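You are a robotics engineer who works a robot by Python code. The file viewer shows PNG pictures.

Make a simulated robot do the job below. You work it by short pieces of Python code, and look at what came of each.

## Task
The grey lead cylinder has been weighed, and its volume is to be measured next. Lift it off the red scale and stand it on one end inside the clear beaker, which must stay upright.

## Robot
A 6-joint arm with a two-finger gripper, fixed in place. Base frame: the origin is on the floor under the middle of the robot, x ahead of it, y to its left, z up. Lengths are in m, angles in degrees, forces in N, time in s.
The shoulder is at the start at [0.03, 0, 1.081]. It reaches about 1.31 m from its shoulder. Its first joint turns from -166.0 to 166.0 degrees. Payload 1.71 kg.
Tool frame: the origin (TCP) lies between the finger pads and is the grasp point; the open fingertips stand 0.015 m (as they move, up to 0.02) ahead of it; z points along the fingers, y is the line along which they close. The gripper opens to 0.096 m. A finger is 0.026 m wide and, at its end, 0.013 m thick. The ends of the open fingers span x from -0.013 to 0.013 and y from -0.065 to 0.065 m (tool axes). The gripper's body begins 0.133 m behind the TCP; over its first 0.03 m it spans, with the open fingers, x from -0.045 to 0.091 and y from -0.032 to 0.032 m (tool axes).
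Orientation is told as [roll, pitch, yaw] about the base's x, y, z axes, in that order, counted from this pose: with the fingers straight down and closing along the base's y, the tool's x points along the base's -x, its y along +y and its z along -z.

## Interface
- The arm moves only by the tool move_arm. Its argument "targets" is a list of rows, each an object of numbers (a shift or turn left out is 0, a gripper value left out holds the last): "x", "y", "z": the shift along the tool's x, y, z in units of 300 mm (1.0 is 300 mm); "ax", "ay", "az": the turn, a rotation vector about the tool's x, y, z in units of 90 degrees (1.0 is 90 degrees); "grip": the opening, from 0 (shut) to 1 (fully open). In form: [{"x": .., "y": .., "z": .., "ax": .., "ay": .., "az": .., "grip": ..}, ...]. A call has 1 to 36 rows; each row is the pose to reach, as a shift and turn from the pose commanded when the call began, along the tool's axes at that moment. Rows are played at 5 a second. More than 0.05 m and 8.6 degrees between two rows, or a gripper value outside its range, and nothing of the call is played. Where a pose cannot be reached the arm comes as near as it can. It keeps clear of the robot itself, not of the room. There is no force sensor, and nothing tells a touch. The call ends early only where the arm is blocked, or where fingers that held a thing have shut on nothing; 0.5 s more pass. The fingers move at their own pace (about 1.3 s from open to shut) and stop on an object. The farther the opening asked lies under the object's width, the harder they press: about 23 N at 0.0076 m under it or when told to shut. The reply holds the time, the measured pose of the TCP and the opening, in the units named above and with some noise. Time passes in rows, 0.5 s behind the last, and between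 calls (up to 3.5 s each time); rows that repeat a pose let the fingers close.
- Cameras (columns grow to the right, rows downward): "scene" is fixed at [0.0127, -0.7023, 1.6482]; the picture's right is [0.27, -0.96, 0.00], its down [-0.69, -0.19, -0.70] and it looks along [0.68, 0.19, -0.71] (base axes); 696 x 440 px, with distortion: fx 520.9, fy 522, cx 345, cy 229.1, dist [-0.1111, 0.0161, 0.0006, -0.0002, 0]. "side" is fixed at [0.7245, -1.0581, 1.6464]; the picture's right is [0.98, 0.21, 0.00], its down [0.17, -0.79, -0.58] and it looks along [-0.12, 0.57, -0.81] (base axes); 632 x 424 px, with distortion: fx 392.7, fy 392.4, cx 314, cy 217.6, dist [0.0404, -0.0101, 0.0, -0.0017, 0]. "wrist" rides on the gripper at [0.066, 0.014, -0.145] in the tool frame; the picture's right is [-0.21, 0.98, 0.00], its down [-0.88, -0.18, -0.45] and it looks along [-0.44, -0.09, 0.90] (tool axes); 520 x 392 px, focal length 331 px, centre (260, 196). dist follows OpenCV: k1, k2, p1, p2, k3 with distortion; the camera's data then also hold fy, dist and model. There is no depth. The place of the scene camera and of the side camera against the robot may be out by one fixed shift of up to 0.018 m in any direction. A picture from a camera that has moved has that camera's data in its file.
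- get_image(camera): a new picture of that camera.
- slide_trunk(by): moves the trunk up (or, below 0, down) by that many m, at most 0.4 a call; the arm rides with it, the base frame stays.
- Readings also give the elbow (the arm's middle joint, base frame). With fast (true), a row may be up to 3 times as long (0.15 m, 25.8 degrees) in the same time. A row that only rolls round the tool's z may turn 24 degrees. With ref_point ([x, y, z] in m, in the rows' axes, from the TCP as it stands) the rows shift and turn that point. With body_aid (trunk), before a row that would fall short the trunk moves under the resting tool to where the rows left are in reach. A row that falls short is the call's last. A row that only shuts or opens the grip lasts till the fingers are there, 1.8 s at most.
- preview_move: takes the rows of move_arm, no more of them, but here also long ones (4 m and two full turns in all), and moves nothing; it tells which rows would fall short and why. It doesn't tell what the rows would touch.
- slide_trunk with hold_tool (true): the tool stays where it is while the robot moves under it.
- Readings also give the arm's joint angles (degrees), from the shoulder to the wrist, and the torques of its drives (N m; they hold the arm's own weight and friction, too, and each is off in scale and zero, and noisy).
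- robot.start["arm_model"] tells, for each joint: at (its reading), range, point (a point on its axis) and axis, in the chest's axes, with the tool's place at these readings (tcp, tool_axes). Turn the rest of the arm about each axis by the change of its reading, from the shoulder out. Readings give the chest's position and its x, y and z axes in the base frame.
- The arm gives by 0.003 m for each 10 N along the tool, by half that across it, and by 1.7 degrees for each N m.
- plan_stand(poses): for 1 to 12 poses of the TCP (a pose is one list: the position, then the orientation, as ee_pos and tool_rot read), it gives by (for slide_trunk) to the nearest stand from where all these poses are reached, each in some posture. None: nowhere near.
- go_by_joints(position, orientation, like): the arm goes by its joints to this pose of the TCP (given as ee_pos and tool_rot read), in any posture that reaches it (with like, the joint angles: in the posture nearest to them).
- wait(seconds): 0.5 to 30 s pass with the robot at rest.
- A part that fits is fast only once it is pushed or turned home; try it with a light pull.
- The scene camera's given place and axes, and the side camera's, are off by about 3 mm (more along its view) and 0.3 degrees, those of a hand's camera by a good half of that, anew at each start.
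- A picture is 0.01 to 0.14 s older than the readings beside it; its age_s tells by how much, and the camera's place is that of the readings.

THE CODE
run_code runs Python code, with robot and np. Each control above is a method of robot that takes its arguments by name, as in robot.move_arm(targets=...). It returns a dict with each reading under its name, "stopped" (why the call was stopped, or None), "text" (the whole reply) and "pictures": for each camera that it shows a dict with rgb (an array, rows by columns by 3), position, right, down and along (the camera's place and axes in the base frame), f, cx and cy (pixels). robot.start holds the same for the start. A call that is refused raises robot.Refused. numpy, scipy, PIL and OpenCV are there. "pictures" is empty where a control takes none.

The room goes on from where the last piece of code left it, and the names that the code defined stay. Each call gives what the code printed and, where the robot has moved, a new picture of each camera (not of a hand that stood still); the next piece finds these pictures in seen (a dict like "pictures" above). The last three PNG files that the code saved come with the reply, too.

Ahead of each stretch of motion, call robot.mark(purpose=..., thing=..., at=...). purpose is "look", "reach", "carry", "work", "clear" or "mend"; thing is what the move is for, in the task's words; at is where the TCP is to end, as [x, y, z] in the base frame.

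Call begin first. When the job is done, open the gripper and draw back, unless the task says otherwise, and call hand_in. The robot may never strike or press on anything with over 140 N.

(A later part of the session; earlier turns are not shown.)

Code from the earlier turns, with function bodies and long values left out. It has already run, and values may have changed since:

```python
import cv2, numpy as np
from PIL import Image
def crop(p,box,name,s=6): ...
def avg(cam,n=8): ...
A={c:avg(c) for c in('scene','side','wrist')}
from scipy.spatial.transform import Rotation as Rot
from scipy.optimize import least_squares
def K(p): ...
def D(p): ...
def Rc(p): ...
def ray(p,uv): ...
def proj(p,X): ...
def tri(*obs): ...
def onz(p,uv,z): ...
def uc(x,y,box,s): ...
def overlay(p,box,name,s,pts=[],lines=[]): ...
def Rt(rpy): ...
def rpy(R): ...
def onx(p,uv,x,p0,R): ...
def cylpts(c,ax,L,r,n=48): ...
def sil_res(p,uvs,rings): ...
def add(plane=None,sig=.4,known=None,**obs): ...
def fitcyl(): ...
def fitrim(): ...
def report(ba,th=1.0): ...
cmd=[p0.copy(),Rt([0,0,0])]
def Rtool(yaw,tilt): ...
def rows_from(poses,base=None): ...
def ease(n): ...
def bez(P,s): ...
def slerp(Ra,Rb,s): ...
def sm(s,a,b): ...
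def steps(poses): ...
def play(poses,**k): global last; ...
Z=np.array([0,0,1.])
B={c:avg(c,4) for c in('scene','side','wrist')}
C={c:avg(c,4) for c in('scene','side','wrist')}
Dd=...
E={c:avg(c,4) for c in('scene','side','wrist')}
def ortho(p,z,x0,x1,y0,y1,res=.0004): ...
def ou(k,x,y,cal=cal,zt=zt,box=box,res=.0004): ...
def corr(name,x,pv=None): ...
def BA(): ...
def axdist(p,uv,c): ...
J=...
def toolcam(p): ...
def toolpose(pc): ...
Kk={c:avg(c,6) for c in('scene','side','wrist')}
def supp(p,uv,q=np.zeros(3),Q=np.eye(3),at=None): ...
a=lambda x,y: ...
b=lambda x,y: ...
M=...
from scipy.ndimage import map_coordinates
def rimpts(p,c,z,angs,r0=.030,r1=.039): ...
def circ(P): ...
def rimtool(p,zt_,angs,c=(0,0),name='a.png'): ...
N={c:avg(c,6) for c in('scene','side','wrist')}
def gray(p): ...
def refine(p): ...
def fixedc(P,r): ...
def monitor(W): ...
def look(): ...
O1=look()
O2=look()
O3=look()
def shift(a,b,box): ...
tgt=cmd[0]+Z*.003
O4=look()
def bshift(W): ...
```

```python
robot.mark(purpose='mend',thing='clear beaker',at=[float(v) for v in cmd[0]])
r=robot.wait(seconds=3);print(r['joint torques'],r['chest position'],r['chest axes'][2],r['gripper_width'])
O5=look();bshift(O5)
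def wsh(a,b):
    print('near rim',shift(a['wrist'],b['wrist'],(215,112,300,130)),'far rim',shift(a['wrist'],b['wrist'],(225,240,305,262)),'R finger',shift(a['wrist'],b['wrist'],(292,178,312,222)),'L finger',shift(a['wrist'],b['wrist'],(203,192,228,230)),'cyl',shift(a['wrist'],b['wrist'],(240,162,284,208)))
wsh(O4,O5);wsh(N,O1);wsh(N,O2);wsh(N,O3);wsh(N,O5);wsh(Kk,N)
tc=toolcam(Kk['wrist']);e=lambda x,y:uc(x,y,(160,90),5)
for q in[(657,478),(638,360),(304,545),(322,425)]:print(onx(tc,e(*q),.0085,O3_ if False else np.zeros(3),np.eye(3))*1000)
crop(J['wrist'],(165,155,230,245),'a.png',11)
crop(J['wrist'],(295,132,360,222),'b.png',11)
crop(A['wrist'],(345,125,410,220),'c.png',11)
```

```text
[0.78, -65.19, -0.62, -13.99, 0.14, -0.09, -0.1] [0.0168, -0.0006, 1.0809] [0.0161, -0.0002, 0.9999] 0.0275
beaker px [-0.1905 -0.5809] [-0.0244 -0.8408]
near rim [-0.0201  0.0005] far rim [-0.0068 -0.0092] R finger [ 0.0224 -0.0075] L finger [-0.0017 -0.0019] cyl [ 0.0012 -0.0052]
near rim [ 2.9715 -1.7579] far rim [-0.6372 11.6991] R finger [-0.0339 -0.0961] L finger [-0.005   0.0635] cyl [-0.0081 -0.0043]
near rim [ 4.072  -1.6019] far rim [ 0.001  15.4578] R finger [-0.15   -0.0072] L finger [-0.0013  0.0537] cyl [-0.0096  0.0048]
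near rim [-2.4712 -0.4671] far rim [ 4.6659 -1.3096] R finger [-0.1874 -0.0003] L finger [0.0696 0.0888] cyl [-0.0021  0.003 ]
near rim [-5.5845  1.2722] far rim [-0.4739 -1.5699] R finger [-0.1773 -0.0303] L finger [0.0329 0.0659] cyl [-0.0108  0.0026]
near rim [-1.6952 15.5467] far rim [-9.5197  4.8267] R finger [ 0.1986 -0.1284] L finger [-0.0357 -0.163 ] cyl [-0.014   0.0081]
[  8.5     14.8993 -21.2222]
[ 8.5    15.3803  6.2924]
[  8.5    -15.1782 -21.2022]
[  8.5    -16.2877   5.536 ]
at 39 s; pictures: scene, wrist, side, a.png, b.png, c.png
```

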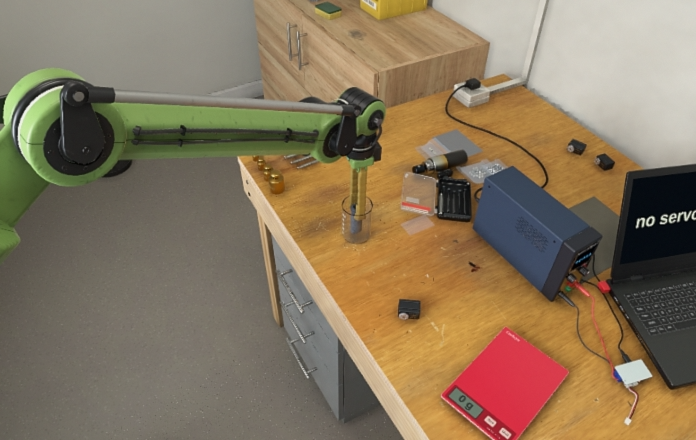

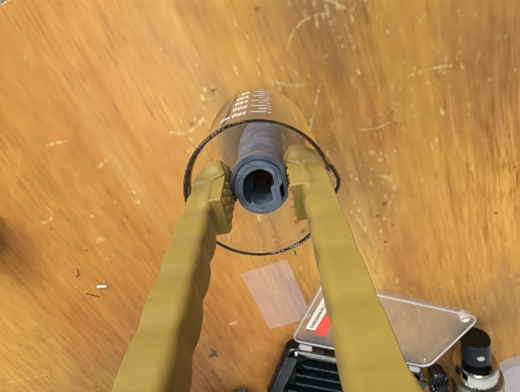

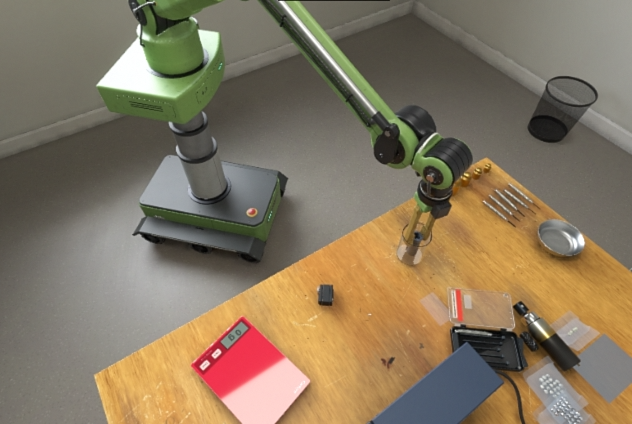

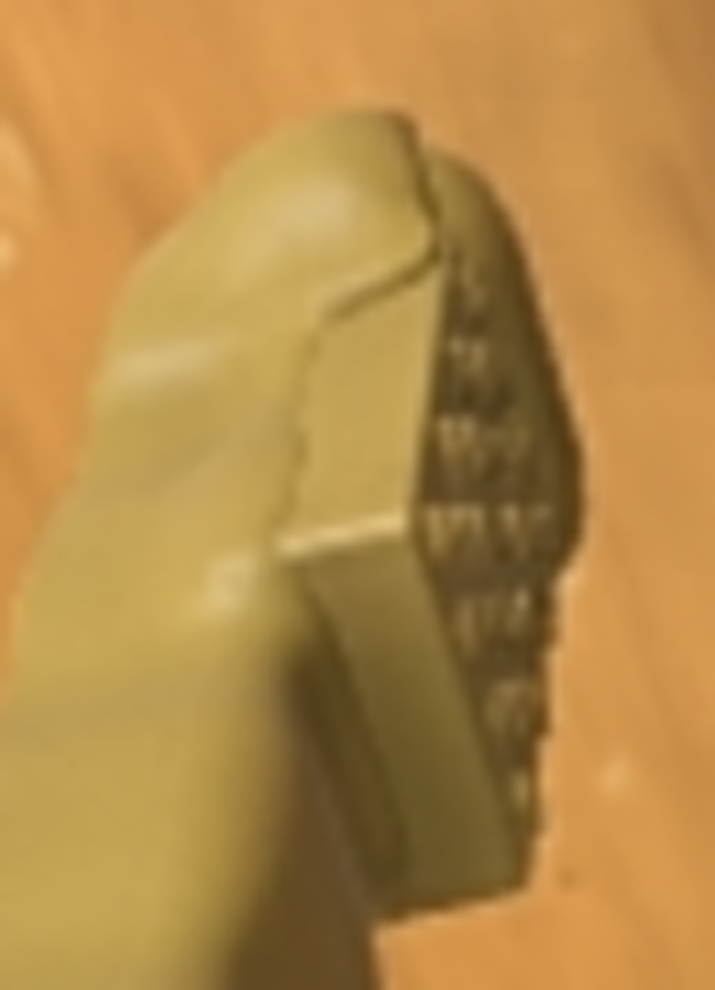

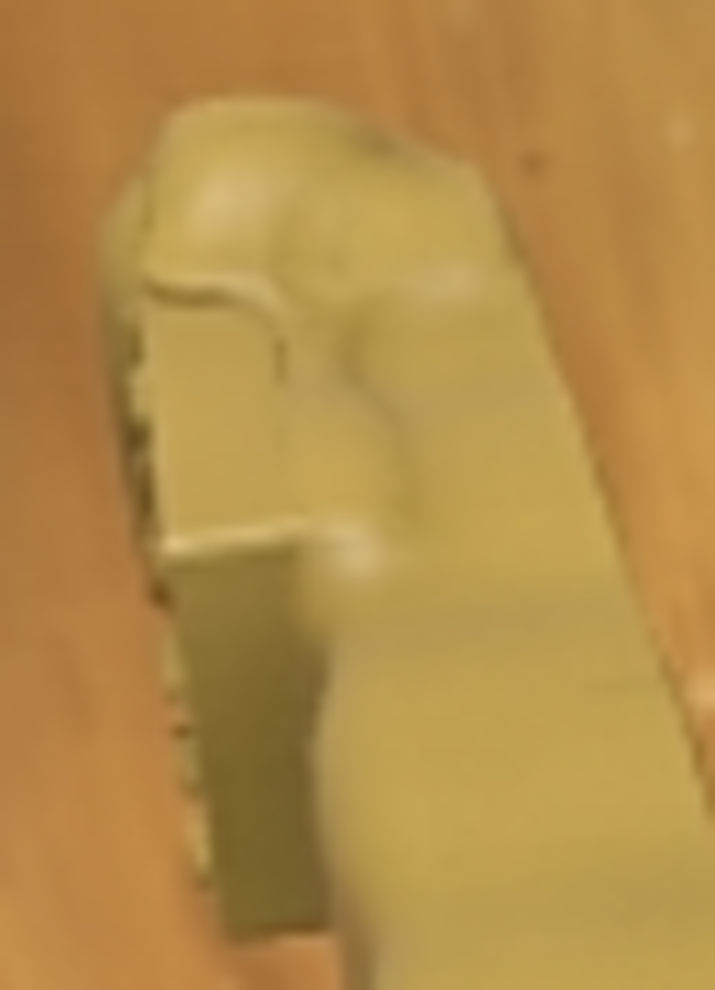

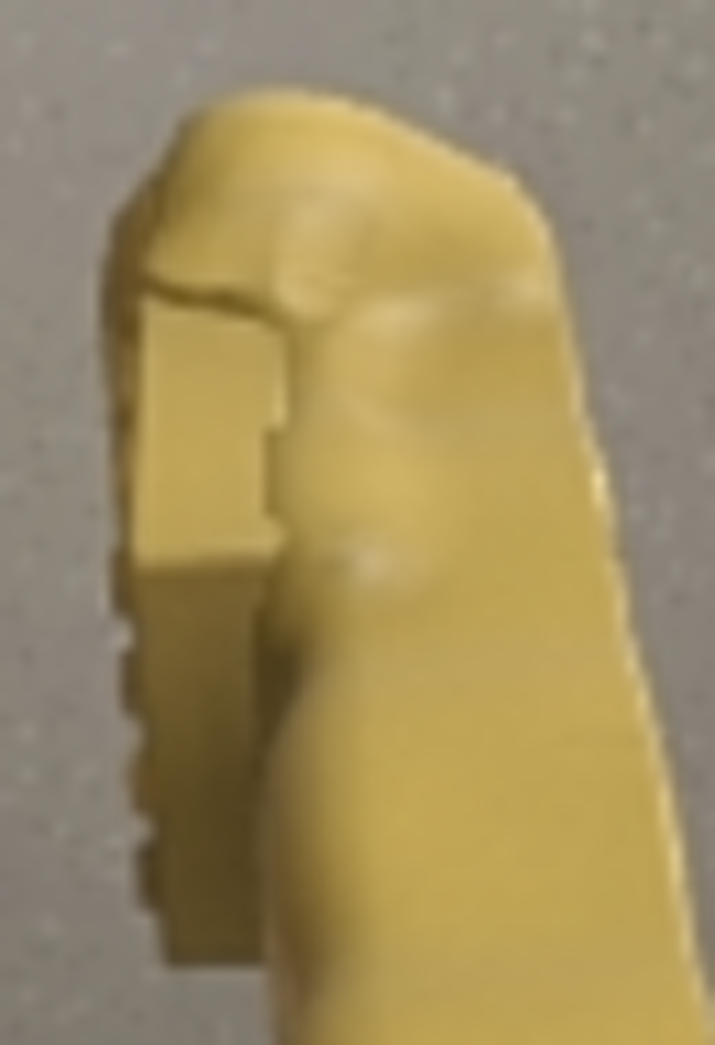

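```python
robot.mark(purpose='clear',thing='grey lead cylinder',at=[float(v) for v in cmd[0]])
play([(cmd[0],cmd[1],.0292)])
O6=look();rO6=last;cc=monitor(O6);bshift(O6);wsh(O5,O6)
crop(O6['wrist'],(160,70,360,270),'b.png',5)
```

```text
time: 39.4
ee_pos: [0.8674, -0.4904, 0.8521]
tool_rot: [-0.1, 0.1, -55.8]
gripper_width: 0.0302
joint angles: [30.9, 61.8, 0.0, 115.6, 0.4, 89.3, 24.9]
joint torques: [1.48, -65.51, -0.44, -13.97, 0.15, -0.02, -0.07]
elbow: [0.4083, -0.2269, 1.3171]
joints allow a turn about the tool's z of: [140.0, -190.0]
trunk travel left (down, up): [-0.248, 0.142]
chest position: [0.0168, -0.0006, 1.0809]
chest axes: [[0.9999, 0.0, -0.0161], [0.0, 1.0, 0.0002], [0.0161, -0.0002, 0.9999]]
cmd [ 0.8692 -0.4917  0.853 ] [  0.   0. -56.] stopped None
tool by table [ 0.8687 -0.4911  0.8519] [ -0.1134   0.1296 -55.7454] 120 0.09
rim in tool mm [-0.6714 -1.4585] world [ 0.8678 -0.4924  0.8545]
scene rim moved mm [1.4702 0.3504]
side rim moved mm [-3.261  -2.7311]
beaker px [-0.0952 -0.3654] [-0.1234 -0.5108]
near rim [0.0181 0.5815] far rim [-0.0603  0.2041] R finger [ 3.1982 -0.5384] L finger [-2.886  0.541] cyl [ -3.1894 -12.8558]
at 39 s; pictures: scene, wrist, side, a.png, c.png, b.png
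```

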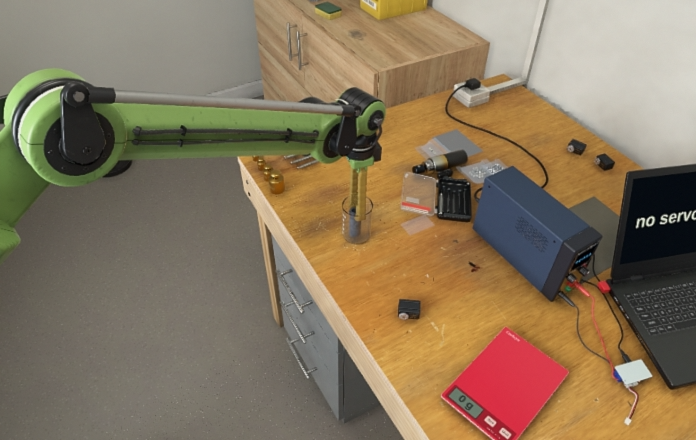

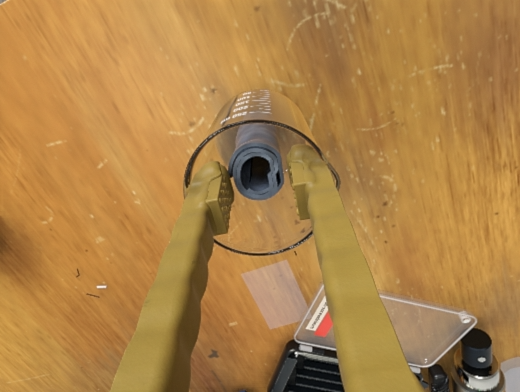

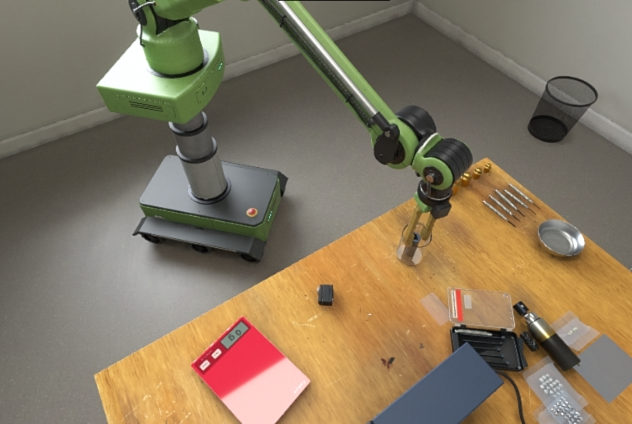

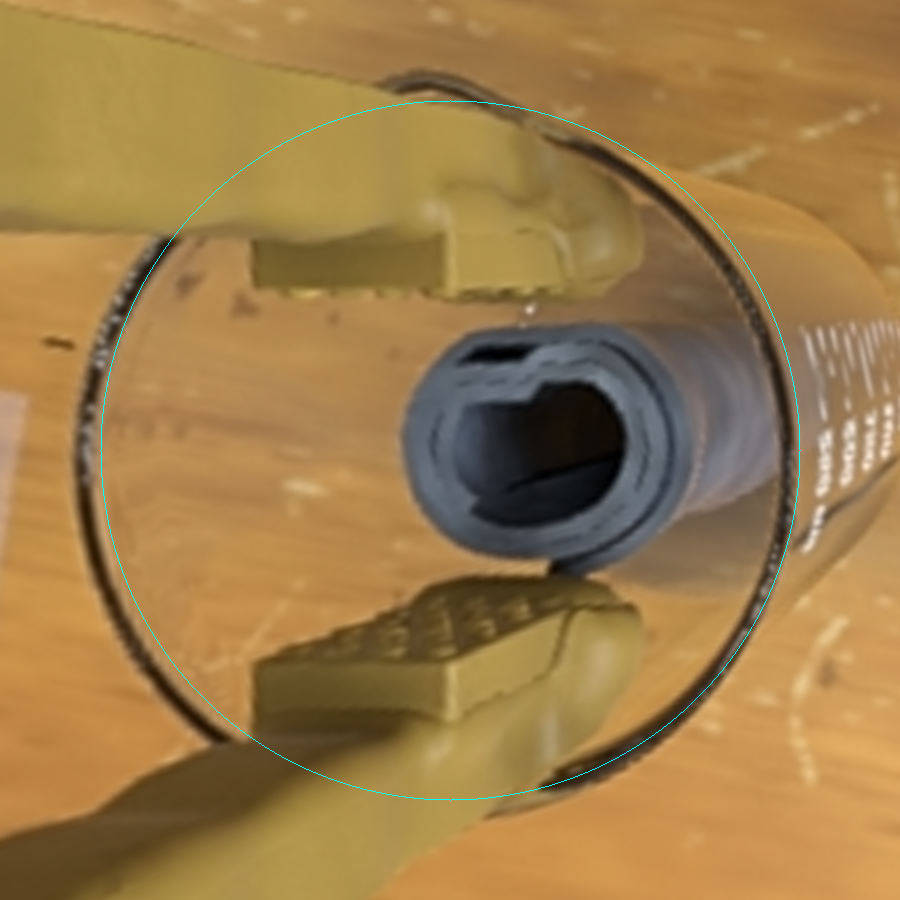

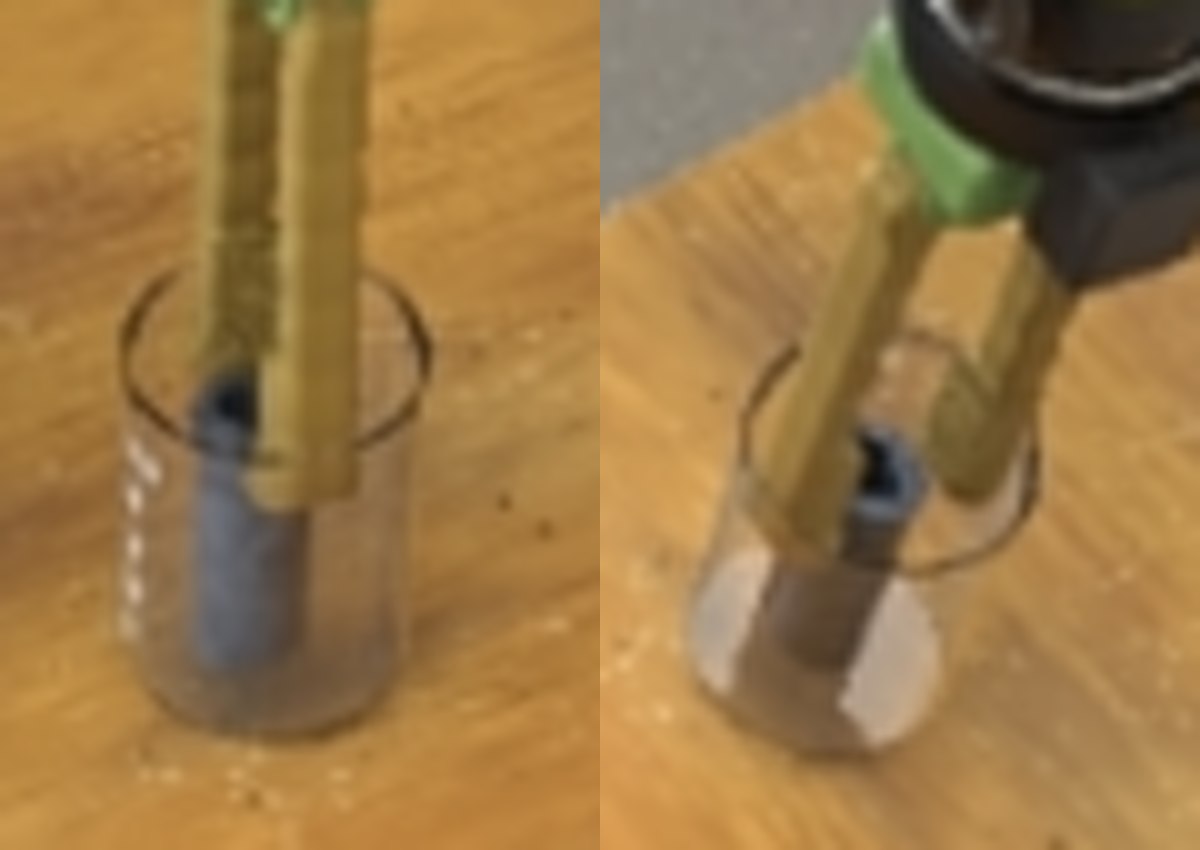

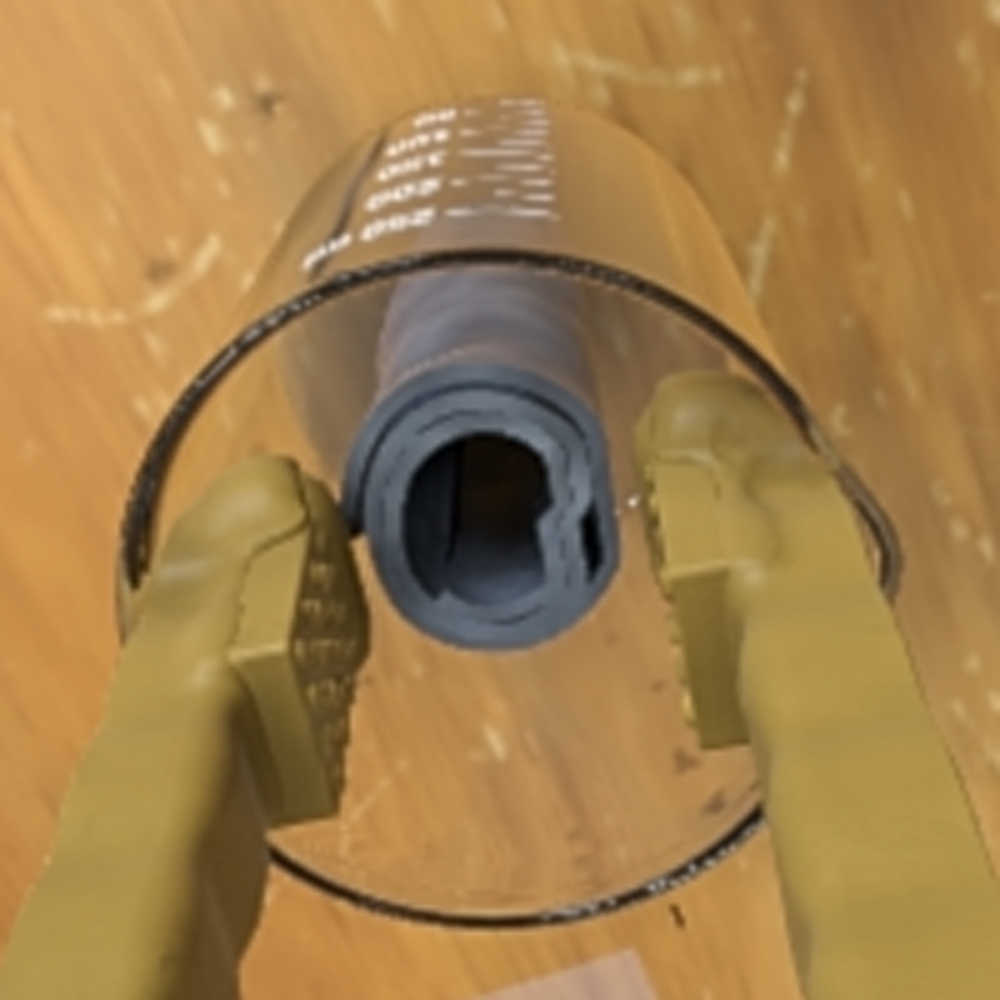

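```python
tgt=cmd[0]-Z*.0027
robot.mark(purpose='mend',thing='clear beaker',at=[float(v) for v in tgt])
play([(bez([cmd[0],tgt],s),cmd[1],None) for s in ease(3)])
O7=look();rO7=last;cc=monitor(O7);bshift(O7);wsh(O6,O7)
def cylshift(a,b,x0=(.003,0,.009,0)):
    ta,tb=toolcam(a['wrist']),toolcam(b['wrist'])
    g=np.mgrid[-.014:.014:.0004,-.014:.014:.0004].reshape(2,-1).T;g=g[np.linalg.norm(g,axis=1)<.0125]
    X=np.c_[g,np.full(len(g),.004)]
    def samp(t,X):
        uv=proj(t,X);return map_coordinates(cv2.GaussianBlur(t['rgb'][...,2].astype(float),(0,0),.8),[uv[:,1],uv[:,0]],order=3)
    va=samp(ta,X)
    o=least_squares(lambda x:samp(tb,Rot.from_euler('z',x[3]).apply(X)+x[:3])*x[4]+x[5]-va,np.r_[x0,1,0],x_scale=[.001,.001,.001,.05,.1,10]);print('cyl top shift mm',o.x[:3]*1000,np.degrees(o.x[3]));return o.x
cs_=cylshift(O5,O7)
crop(O7['wrist'],(160,70,360,270),'b.png',5)
```

```text
time: 40.5
ee_pos: [0.8673, -0.491, 0.8498]
tool_rot: [-0.1, 0.1, -55.8]
gripper_width: 0.0302
joint angles: [30.9, 62.0, 0.0, 115.6, 0.3, 89.4, 24.9]
joint torques: [1.81, -64.48, 0.04, -13.53, 0.21, -0.23, -0.15]
elbow: [0.4081, -0.2254, 1.3153]
joints allow a turn about the tool's z of: [140.0, -190.0]
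trunk travel left (down, up): [-0.248, 0.142]
chest position: [0.0167, -0.0005, 1.0809]
chest axes: [[0.9999, 0.0, -0.016], [0.0, 1.0, 0.0001], [0.016, -0.0001, 0.9999]]
cmd [ 0.8692 -0.4917  0.8503] [  0.   0. -56.] stopped None
tool by table [ 0.8692 -0.4912  0.85  ] [ -0.2349   0.1643 -55.767 ] 120 0.09
rim in tool mm [-0.3273 -1.2584] world [ 0.8684 -0.4922  0.8545]
scene rim moved mm [-0.3069 -0.3081]
side rim moved mm [-0.4217  0.2537]
beaker px [-0.0041  0.0064] [ 0.1482 -0.2422]
near rim [0.0107 0.0029] far rim [-0.0668  0.0372] R finger [ 0.0595 -0.0311] L finger [-0.1598  0.0319] cyl [0.0015 0.016 ]
cyl top shift mm [ 4.1111 -0.6498  7.6104] 1.1960756762902212
at 40 s; pictures: scene, wrist, side, a.png, c.png, b.png
```

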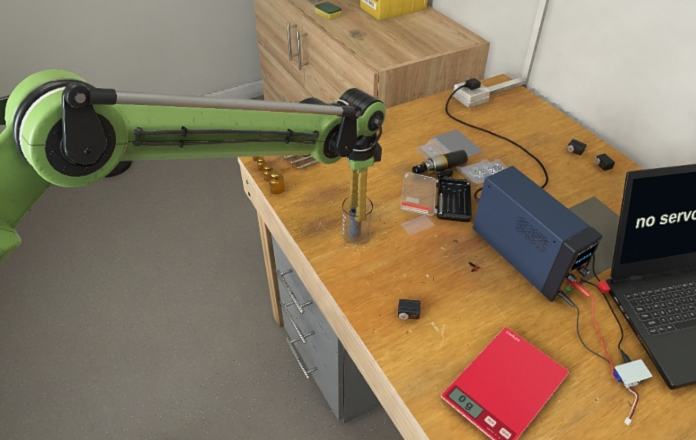

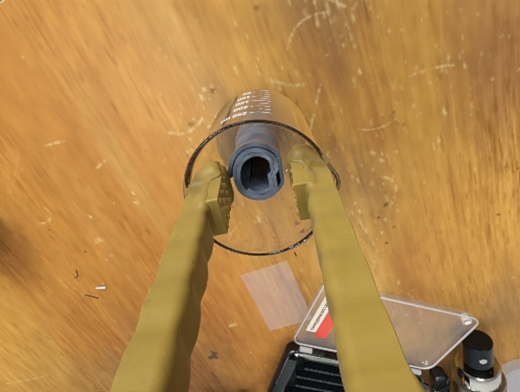

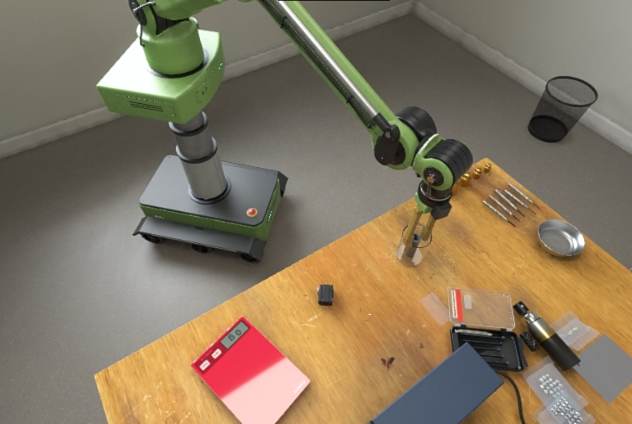

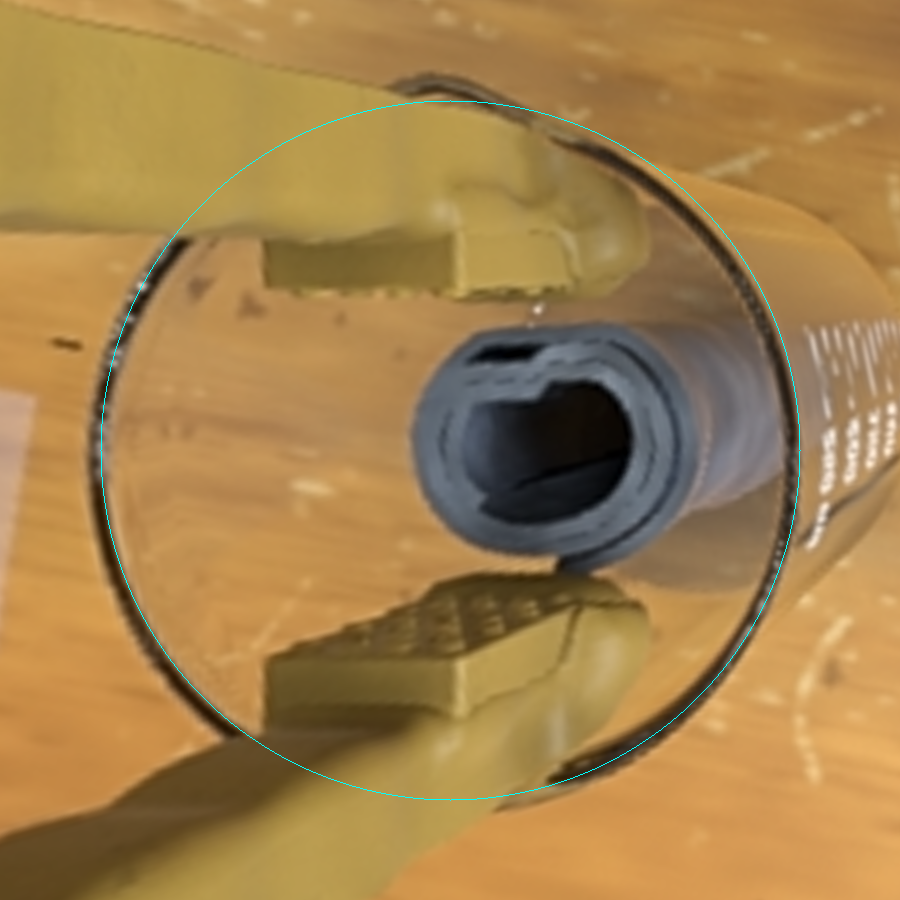

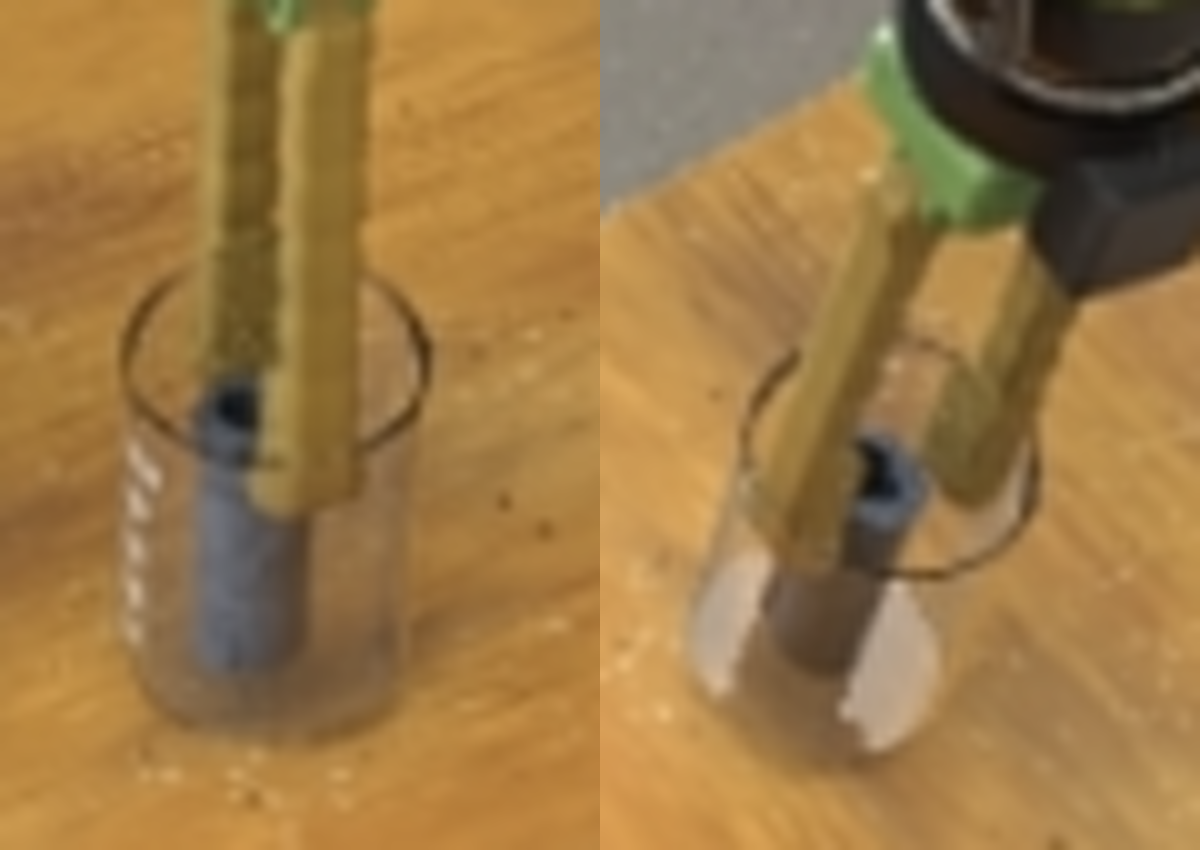

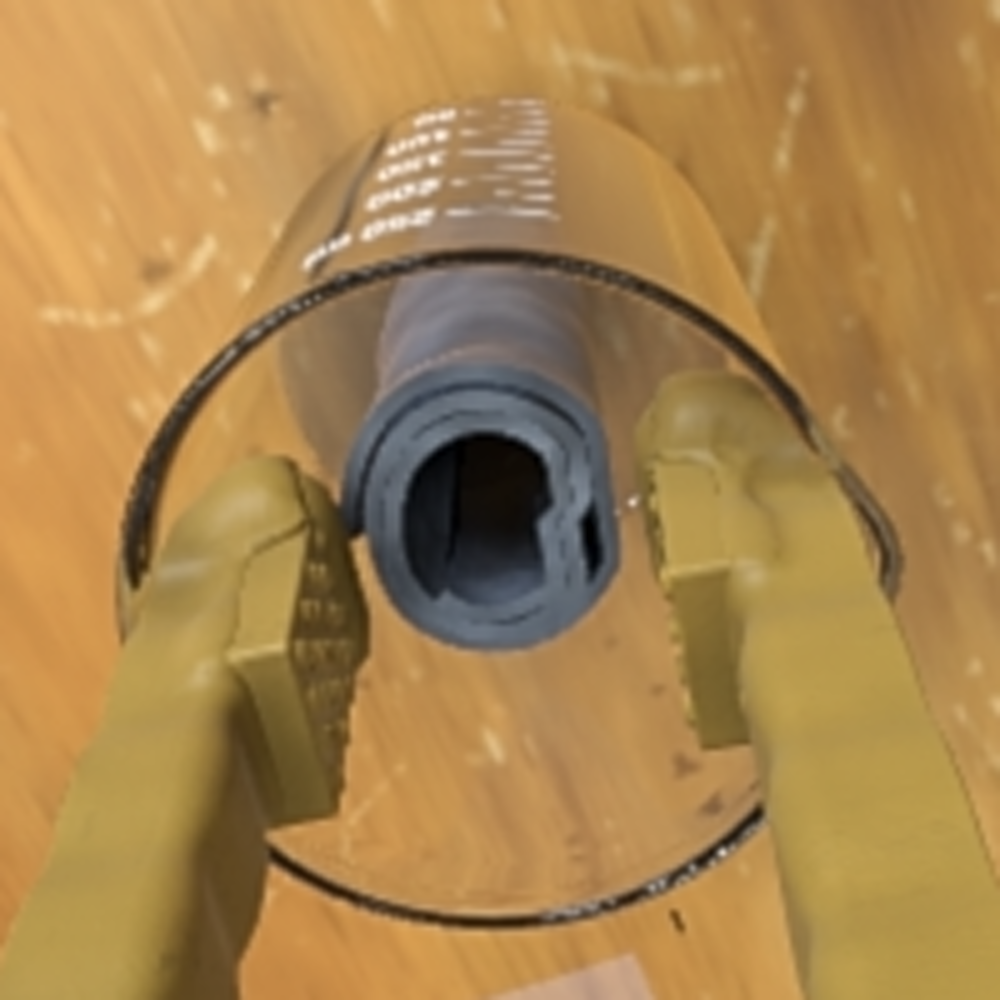

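```python
robot.mark(purpose='clear',thing='grey lead cylinder',at=[float(cmd[0][0]),float(cmd[0][1]),.96])
play([(cmd[0],cmd[1],.0280)])
O8=look();rO8=last;bshift(O8);wsh(O7,O8);cs_=cylshift(O5,O8,cs_[:4])
crop(O8['wrist'],(160,70,360,270),'b.png',5)
```

```text
time: 45.6
ee_pos: [0.8671, -0.4911, 0.8502]
tool_rot: [-0.2, 0.2, -55.8]
gripper_width: 0.0266
joint angles: [30.9, 62.1, 0.0, 115.5, 0.3, 89.5, 24.9]
joint torques: [1.0, -62.16, -0.36, -12.38, -0.01, 0.07, -0.03]
elbow: [0.41, -0.2279, 1.3137]
joints allow a turn about the tool's z of: [140.0, -190.0]
trunk travel left (down, up): [-0.248, 0.142]
chest position: [0.0165, -0.0004, 1.0809]
chest axes: [[0.9999, 0.0, -0.0159], [0.0, 1.0, 0.0], [0.0159, 0.0, 0.9999]]
cmd [ 0.8692 -0.4917  0.8503] [  0.   0. -56.] stopped None
beaker px [-0.0426  0.0843] [ 0.0341 -0.1867]
near rim [ 0.4685 -0.6047] far rim [ 0.3608 -0.7478] R finger [-2.9583  0.4727] L finger [ 2.732  -0.5079] cyl [ 1.6077 -0.7677]
cyl top shift mm [4.08   0.2006 8.3728] 0.880097886024061
at 46 s; pictures: scene, wrist, side, b.png
```

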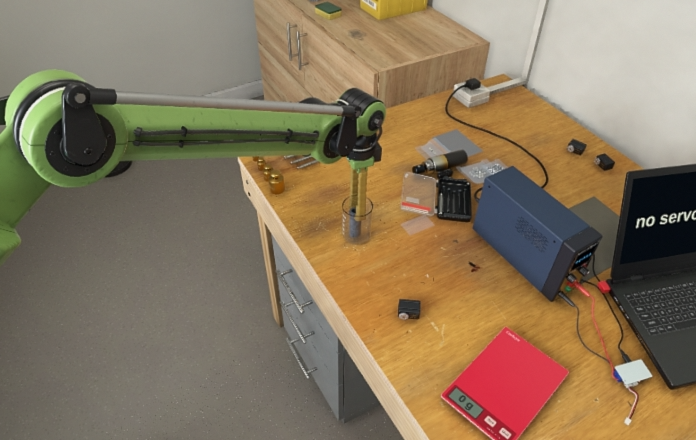

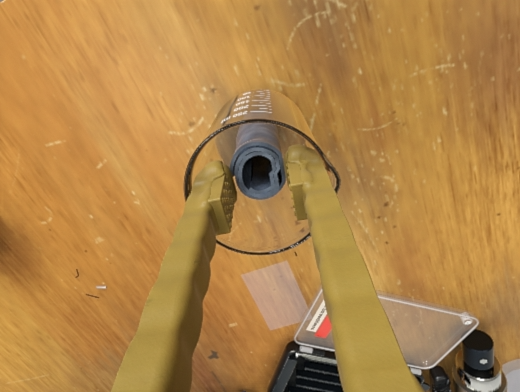

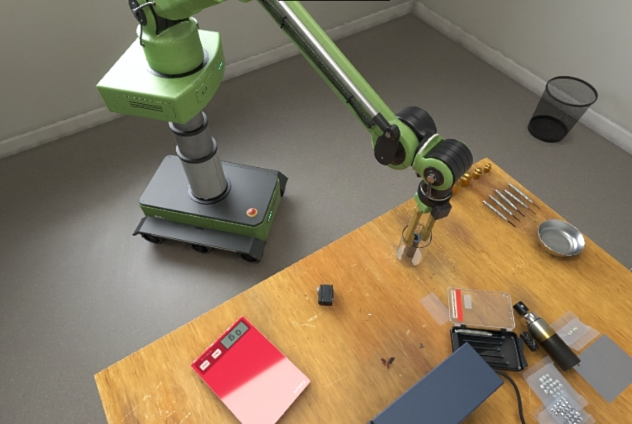

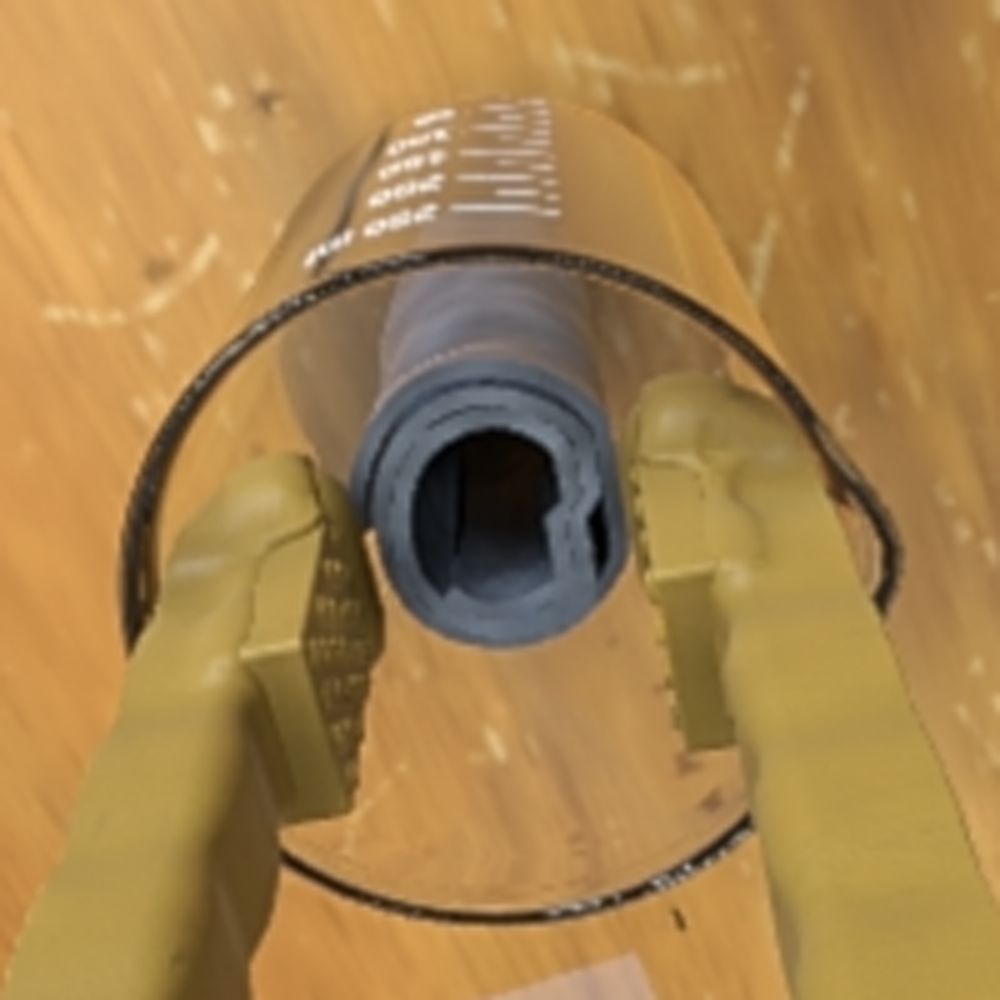

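```python
tgt=cmd[0]+Z*.004
play([(bez([cmd[0],tgt],s),cmd[1],None) for s in ease(3)])
O9=look();rO9=last;cc=monitor(O9);bshift(O9);wsh(O8,O9);cs2=cylshift(O5,O9,cs_[:4])
crop(O9['wrist'],(160,70,360,270),'b.png',5)
```

```text
time: 46.4
ee_pos: [0.8664, -0.4915, 0.8515]
tool_rot: [-0.2, 0.2, -55.8]
gripper_width: 0.0266
joint angles: [30.9, 61.9, 0.0, 115.4, 0.3, 89.5, 24.9]
joint torques: [1.37, -65.12, 0.02, -13.95, 0.09, -0.02, -0.14]
elbow: [0.4086, -0.2295, 1.3161]
joints allow a turn about the tool's z of: [140.0, -190.0]
trunk travel left (down, up): [-0.248, 0.142]
chest position: [0.0167, -0.0006, 1.0809]
chest axes: [[0.9999, 0.0, -0.016], [0.0, 1.0, 0.0002], [0.016, -0.0002, 0.9999]]
cmd [ 0.8692 -0.4917  0.8543] [  0.   0. -56.] stopped None
tool by table [ 0.8688 -0.4918  0.8528] [ -0.2835   0.182  -55.763 ] 120 0.08
rim in tool mm [-0.6016 -1.2462] world [ 0.8681 -0.493   0.8545]
scene rim moved mm [ 2.1061 -0.1066]
side rim moved mm [-1.1309  0.2938]
beaker px [ 0.1666 -0.4841] [-0.1132 -0.3527]
near rim [-0.0787 -0.0339] far rim [-0.0819 -0.0801] R finger [-0.0001  0.005 ] L finger [-0.015  -0.0072] cyl [ 0.0109 -0.0311]
cyl top shift mm [4.1167 0.2122 8.2958] 0.9161451301916321
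at 46 s; pictures: scene, wrist, side, a.png, c.png, b.png
```

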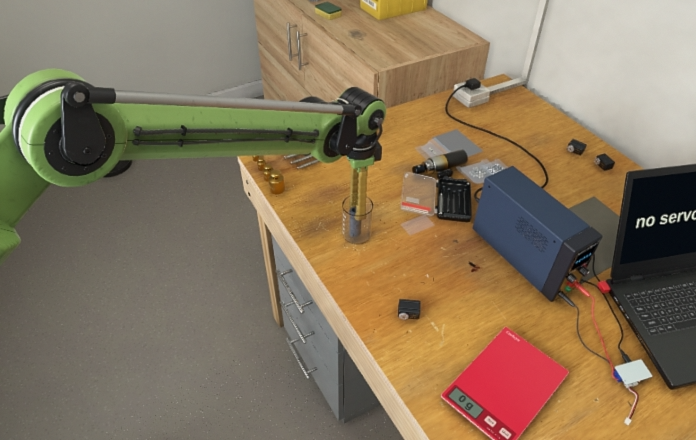

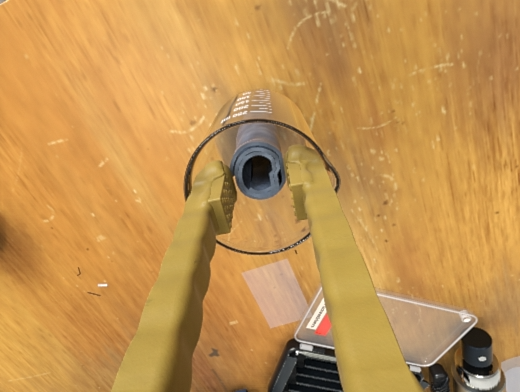

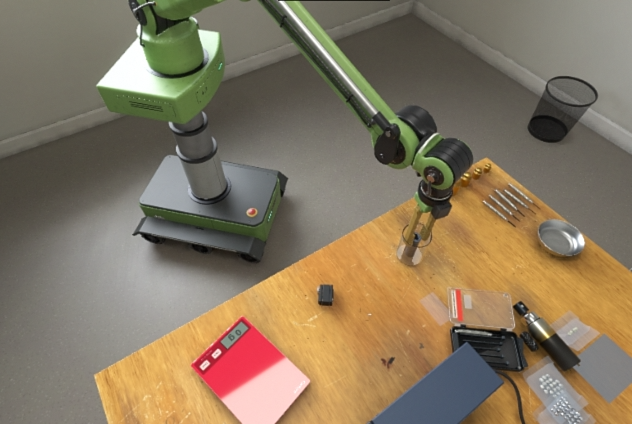

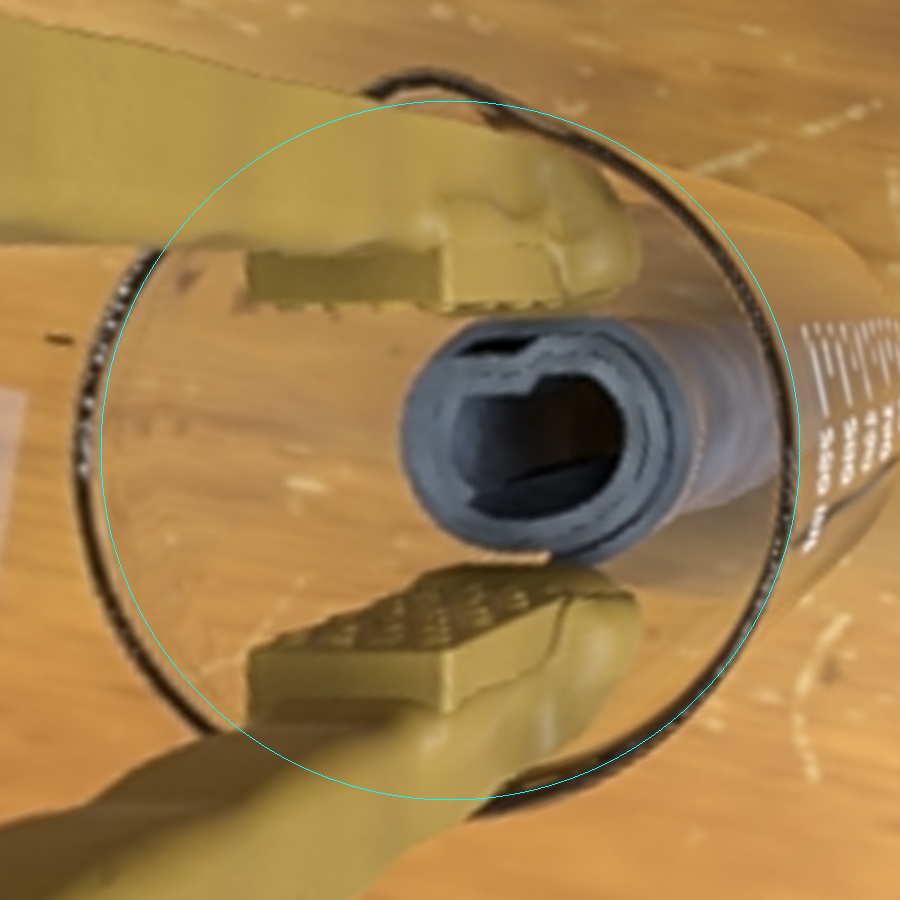

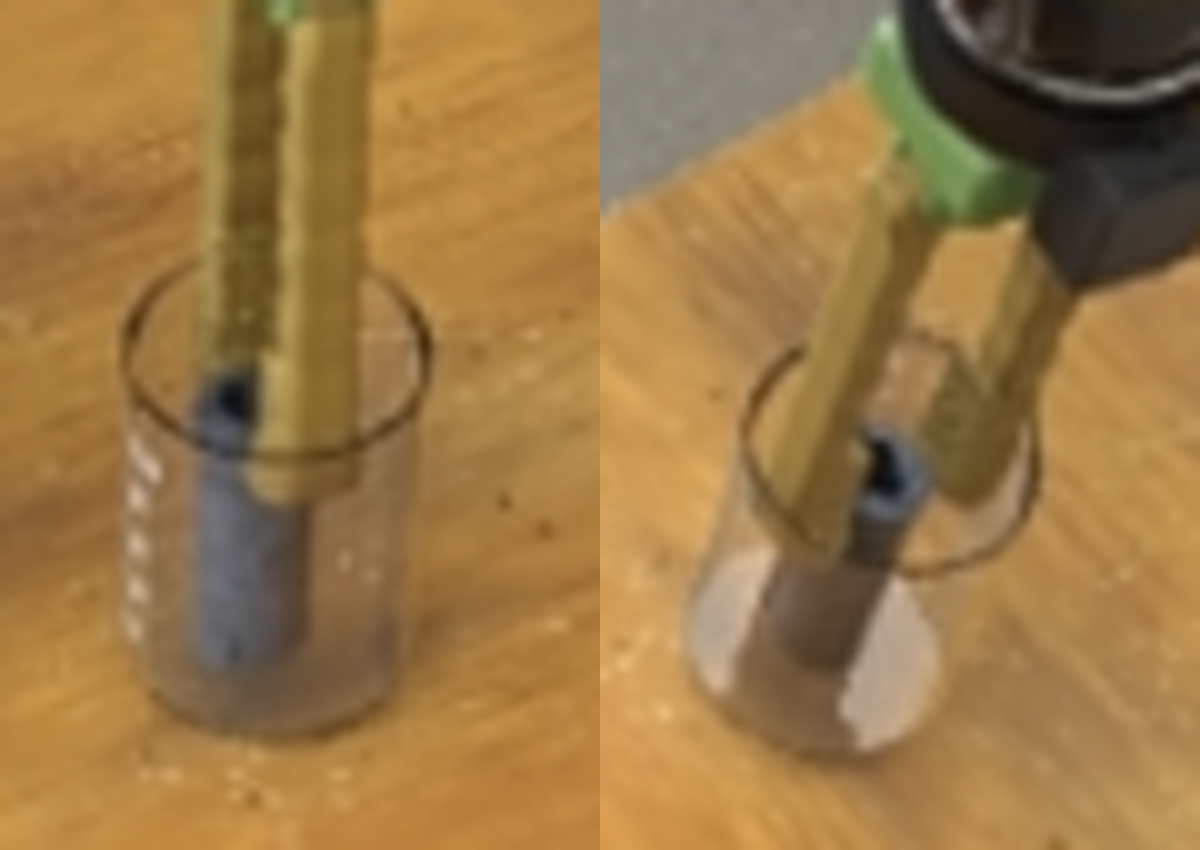

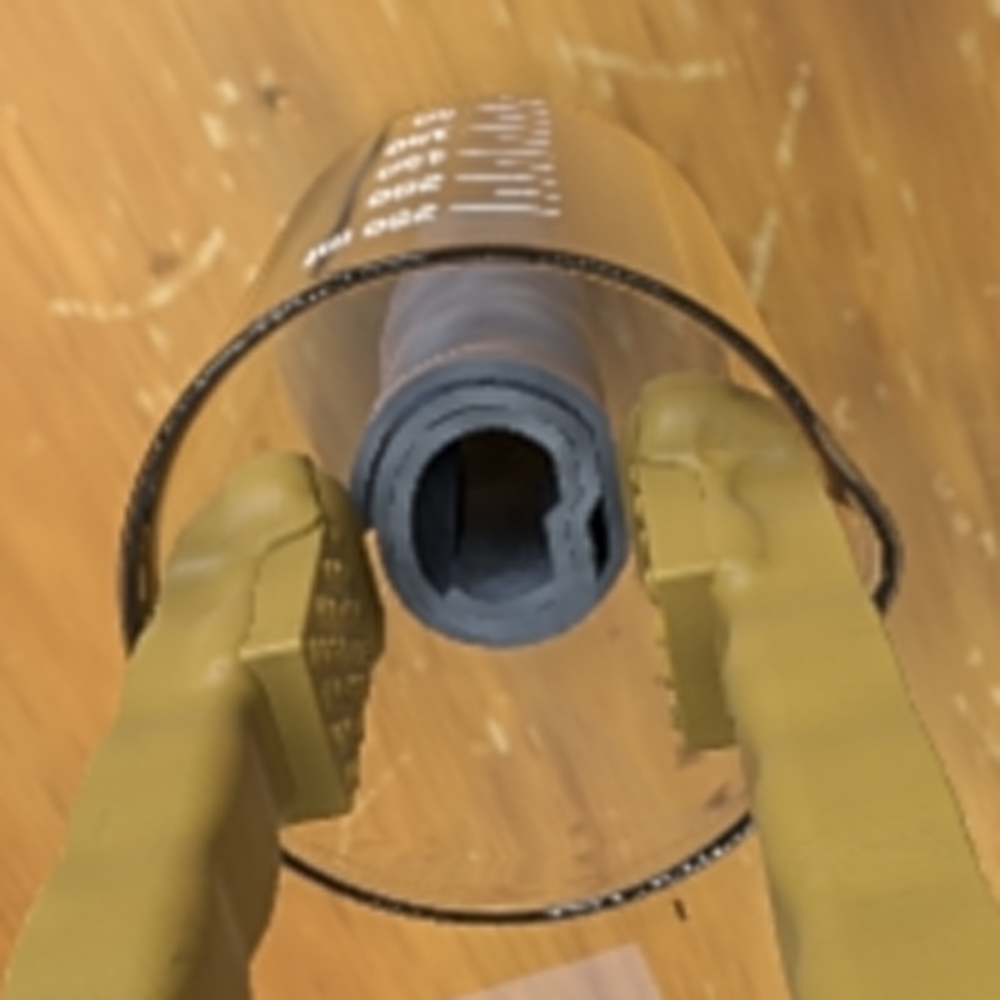

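```python
def fgap(W,guess):
    ta,tb=toolcam(Kk['wrist']),toolcam(W['wrist']);out=[]
    for s in(1,-1):
        # silhouette of the shaft's outer edge and of the pad's inner edge
        row=[]
        for z in(-.005,-.02,-.035,-.05,-.065):
            vals=[]
            for dz in np.linspace(-.004,.004,9):
                y0=.031+(guess-.0275)/2*(1+z/.135)
                ys=np.linspace(y0-.003,y0+.003,121);uv=proj(tb,np.c_[np.full(121,.008),s*ys,np.full(121,z+dz)])
                v=np.array([map_coordinates(tb['rgb'][...,c].astype(float),[uv[:,1],uv[:,0]],order=3) for c in range(3)]).T
                g=np.linalg.norm(np.gradient(v,axis=0),axis=1);vals.append(ys[g.argmax()])
            row.append(np.median(vals))
        out.append(row)
    return np.array(out)*1000
for nm,W,g in(('B',B,.0604),('C',C,.046),('Dd',Dd,.0286),('E',E,.0286),('J',J,.0475),('K',Kk,.0275),('N',N,.0275),('O1',O1,.0275),('O3',O3,.0275),('O5',O5,.0275),('O6',O6,.0302),('O7',O7,.0302),('O8',O8,.0275),('O9',O9,.0275)):
    o=fgap(W,g);print(nm,g,np.round(o.sum(0),2),np.round((o[0]-o[1])/2,2))
wsh(O5,O9)
Image.fromarray(np.vstack([overlay(W['wrist'],(175,140,345,205),None,7) for W in(O5,O7,O9)])).save('a.png')
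```

```text
B 0.0604 [92.88 92.03 86.07 83.76 75.16] [-0.05  1.4   0.55  1.63 -0.05]
C 0.046 [80.41 77.86 75.15 71.75 68.64] [ 0.   -0.15 -0.22 -0.2  -0.33]
Dd 0.0286 [63.31 63.34 62.56 61.29 59.97] [-0.03 -0.2  -0.28 -0.2  -0.25]
E 0.0286 [63.41 63.29 62.56 61.29 60.02] [-0.02 -0.23 -0.28 -0.2  -0.28]
J 0.0475 [80.66 78.49 75.56 72.34 68.87] [-0.15 -0.48 -0.32 -0.23 -0.25]
K 0.0275 [62.15 61.75 61.55 60.9  59.6 ] [-0.17 -0.33 -0.47 -0.5  -0.35]
N 0.0275 [63.85 61.85 61.75 60.8  59.95] [ 0.78 -0.42 -0.28 -0.3  -0.18]
O1 0.0275 [64.6  62.1  61.95 62.05 59.9 ] [ 1.05 -0.25 -0.77 -0.83 -0.2 ]
O3 0.0275 [63.2  64.8  61.55 62.   60.  ] [ 0.25  1.05 -0.43 -0.8  -0.25]
O5 0.0275 [65.05 64.8  61.75 60.9  60.  ] [-0.83  1.05 -0.53 -0.35 -0.25]
O6 0.0302 [68.95 65.65 63.75 62.75 61.65] [-0.52  0.18 -0.47 -0.28 -0.22]
O7 0.0302 [68.2  65.6  63.9  62.7  61.45] [-0.9   0.2  -0.55 -0.2  -0.12]
O8 0.0275 [64.7  64.7  62.15 61.15 60.15] [ 0.65  0.95 -0.68 -0.32 -0.28]
O9 0.0275 [64.65 64.6  61.9  60.7  60.15] [ 0.63  0.95 -0.6  -0.15 -0.28]
near rim [ 0.4116 -0.0895] far rim [ 0.5078 -0.6172] R finger [ 0.2561 -0.0268] L finger [-0.3038  0.0265] cyl [ -1.5419 -13.6887]
at 46 s; pictures: a.png
```

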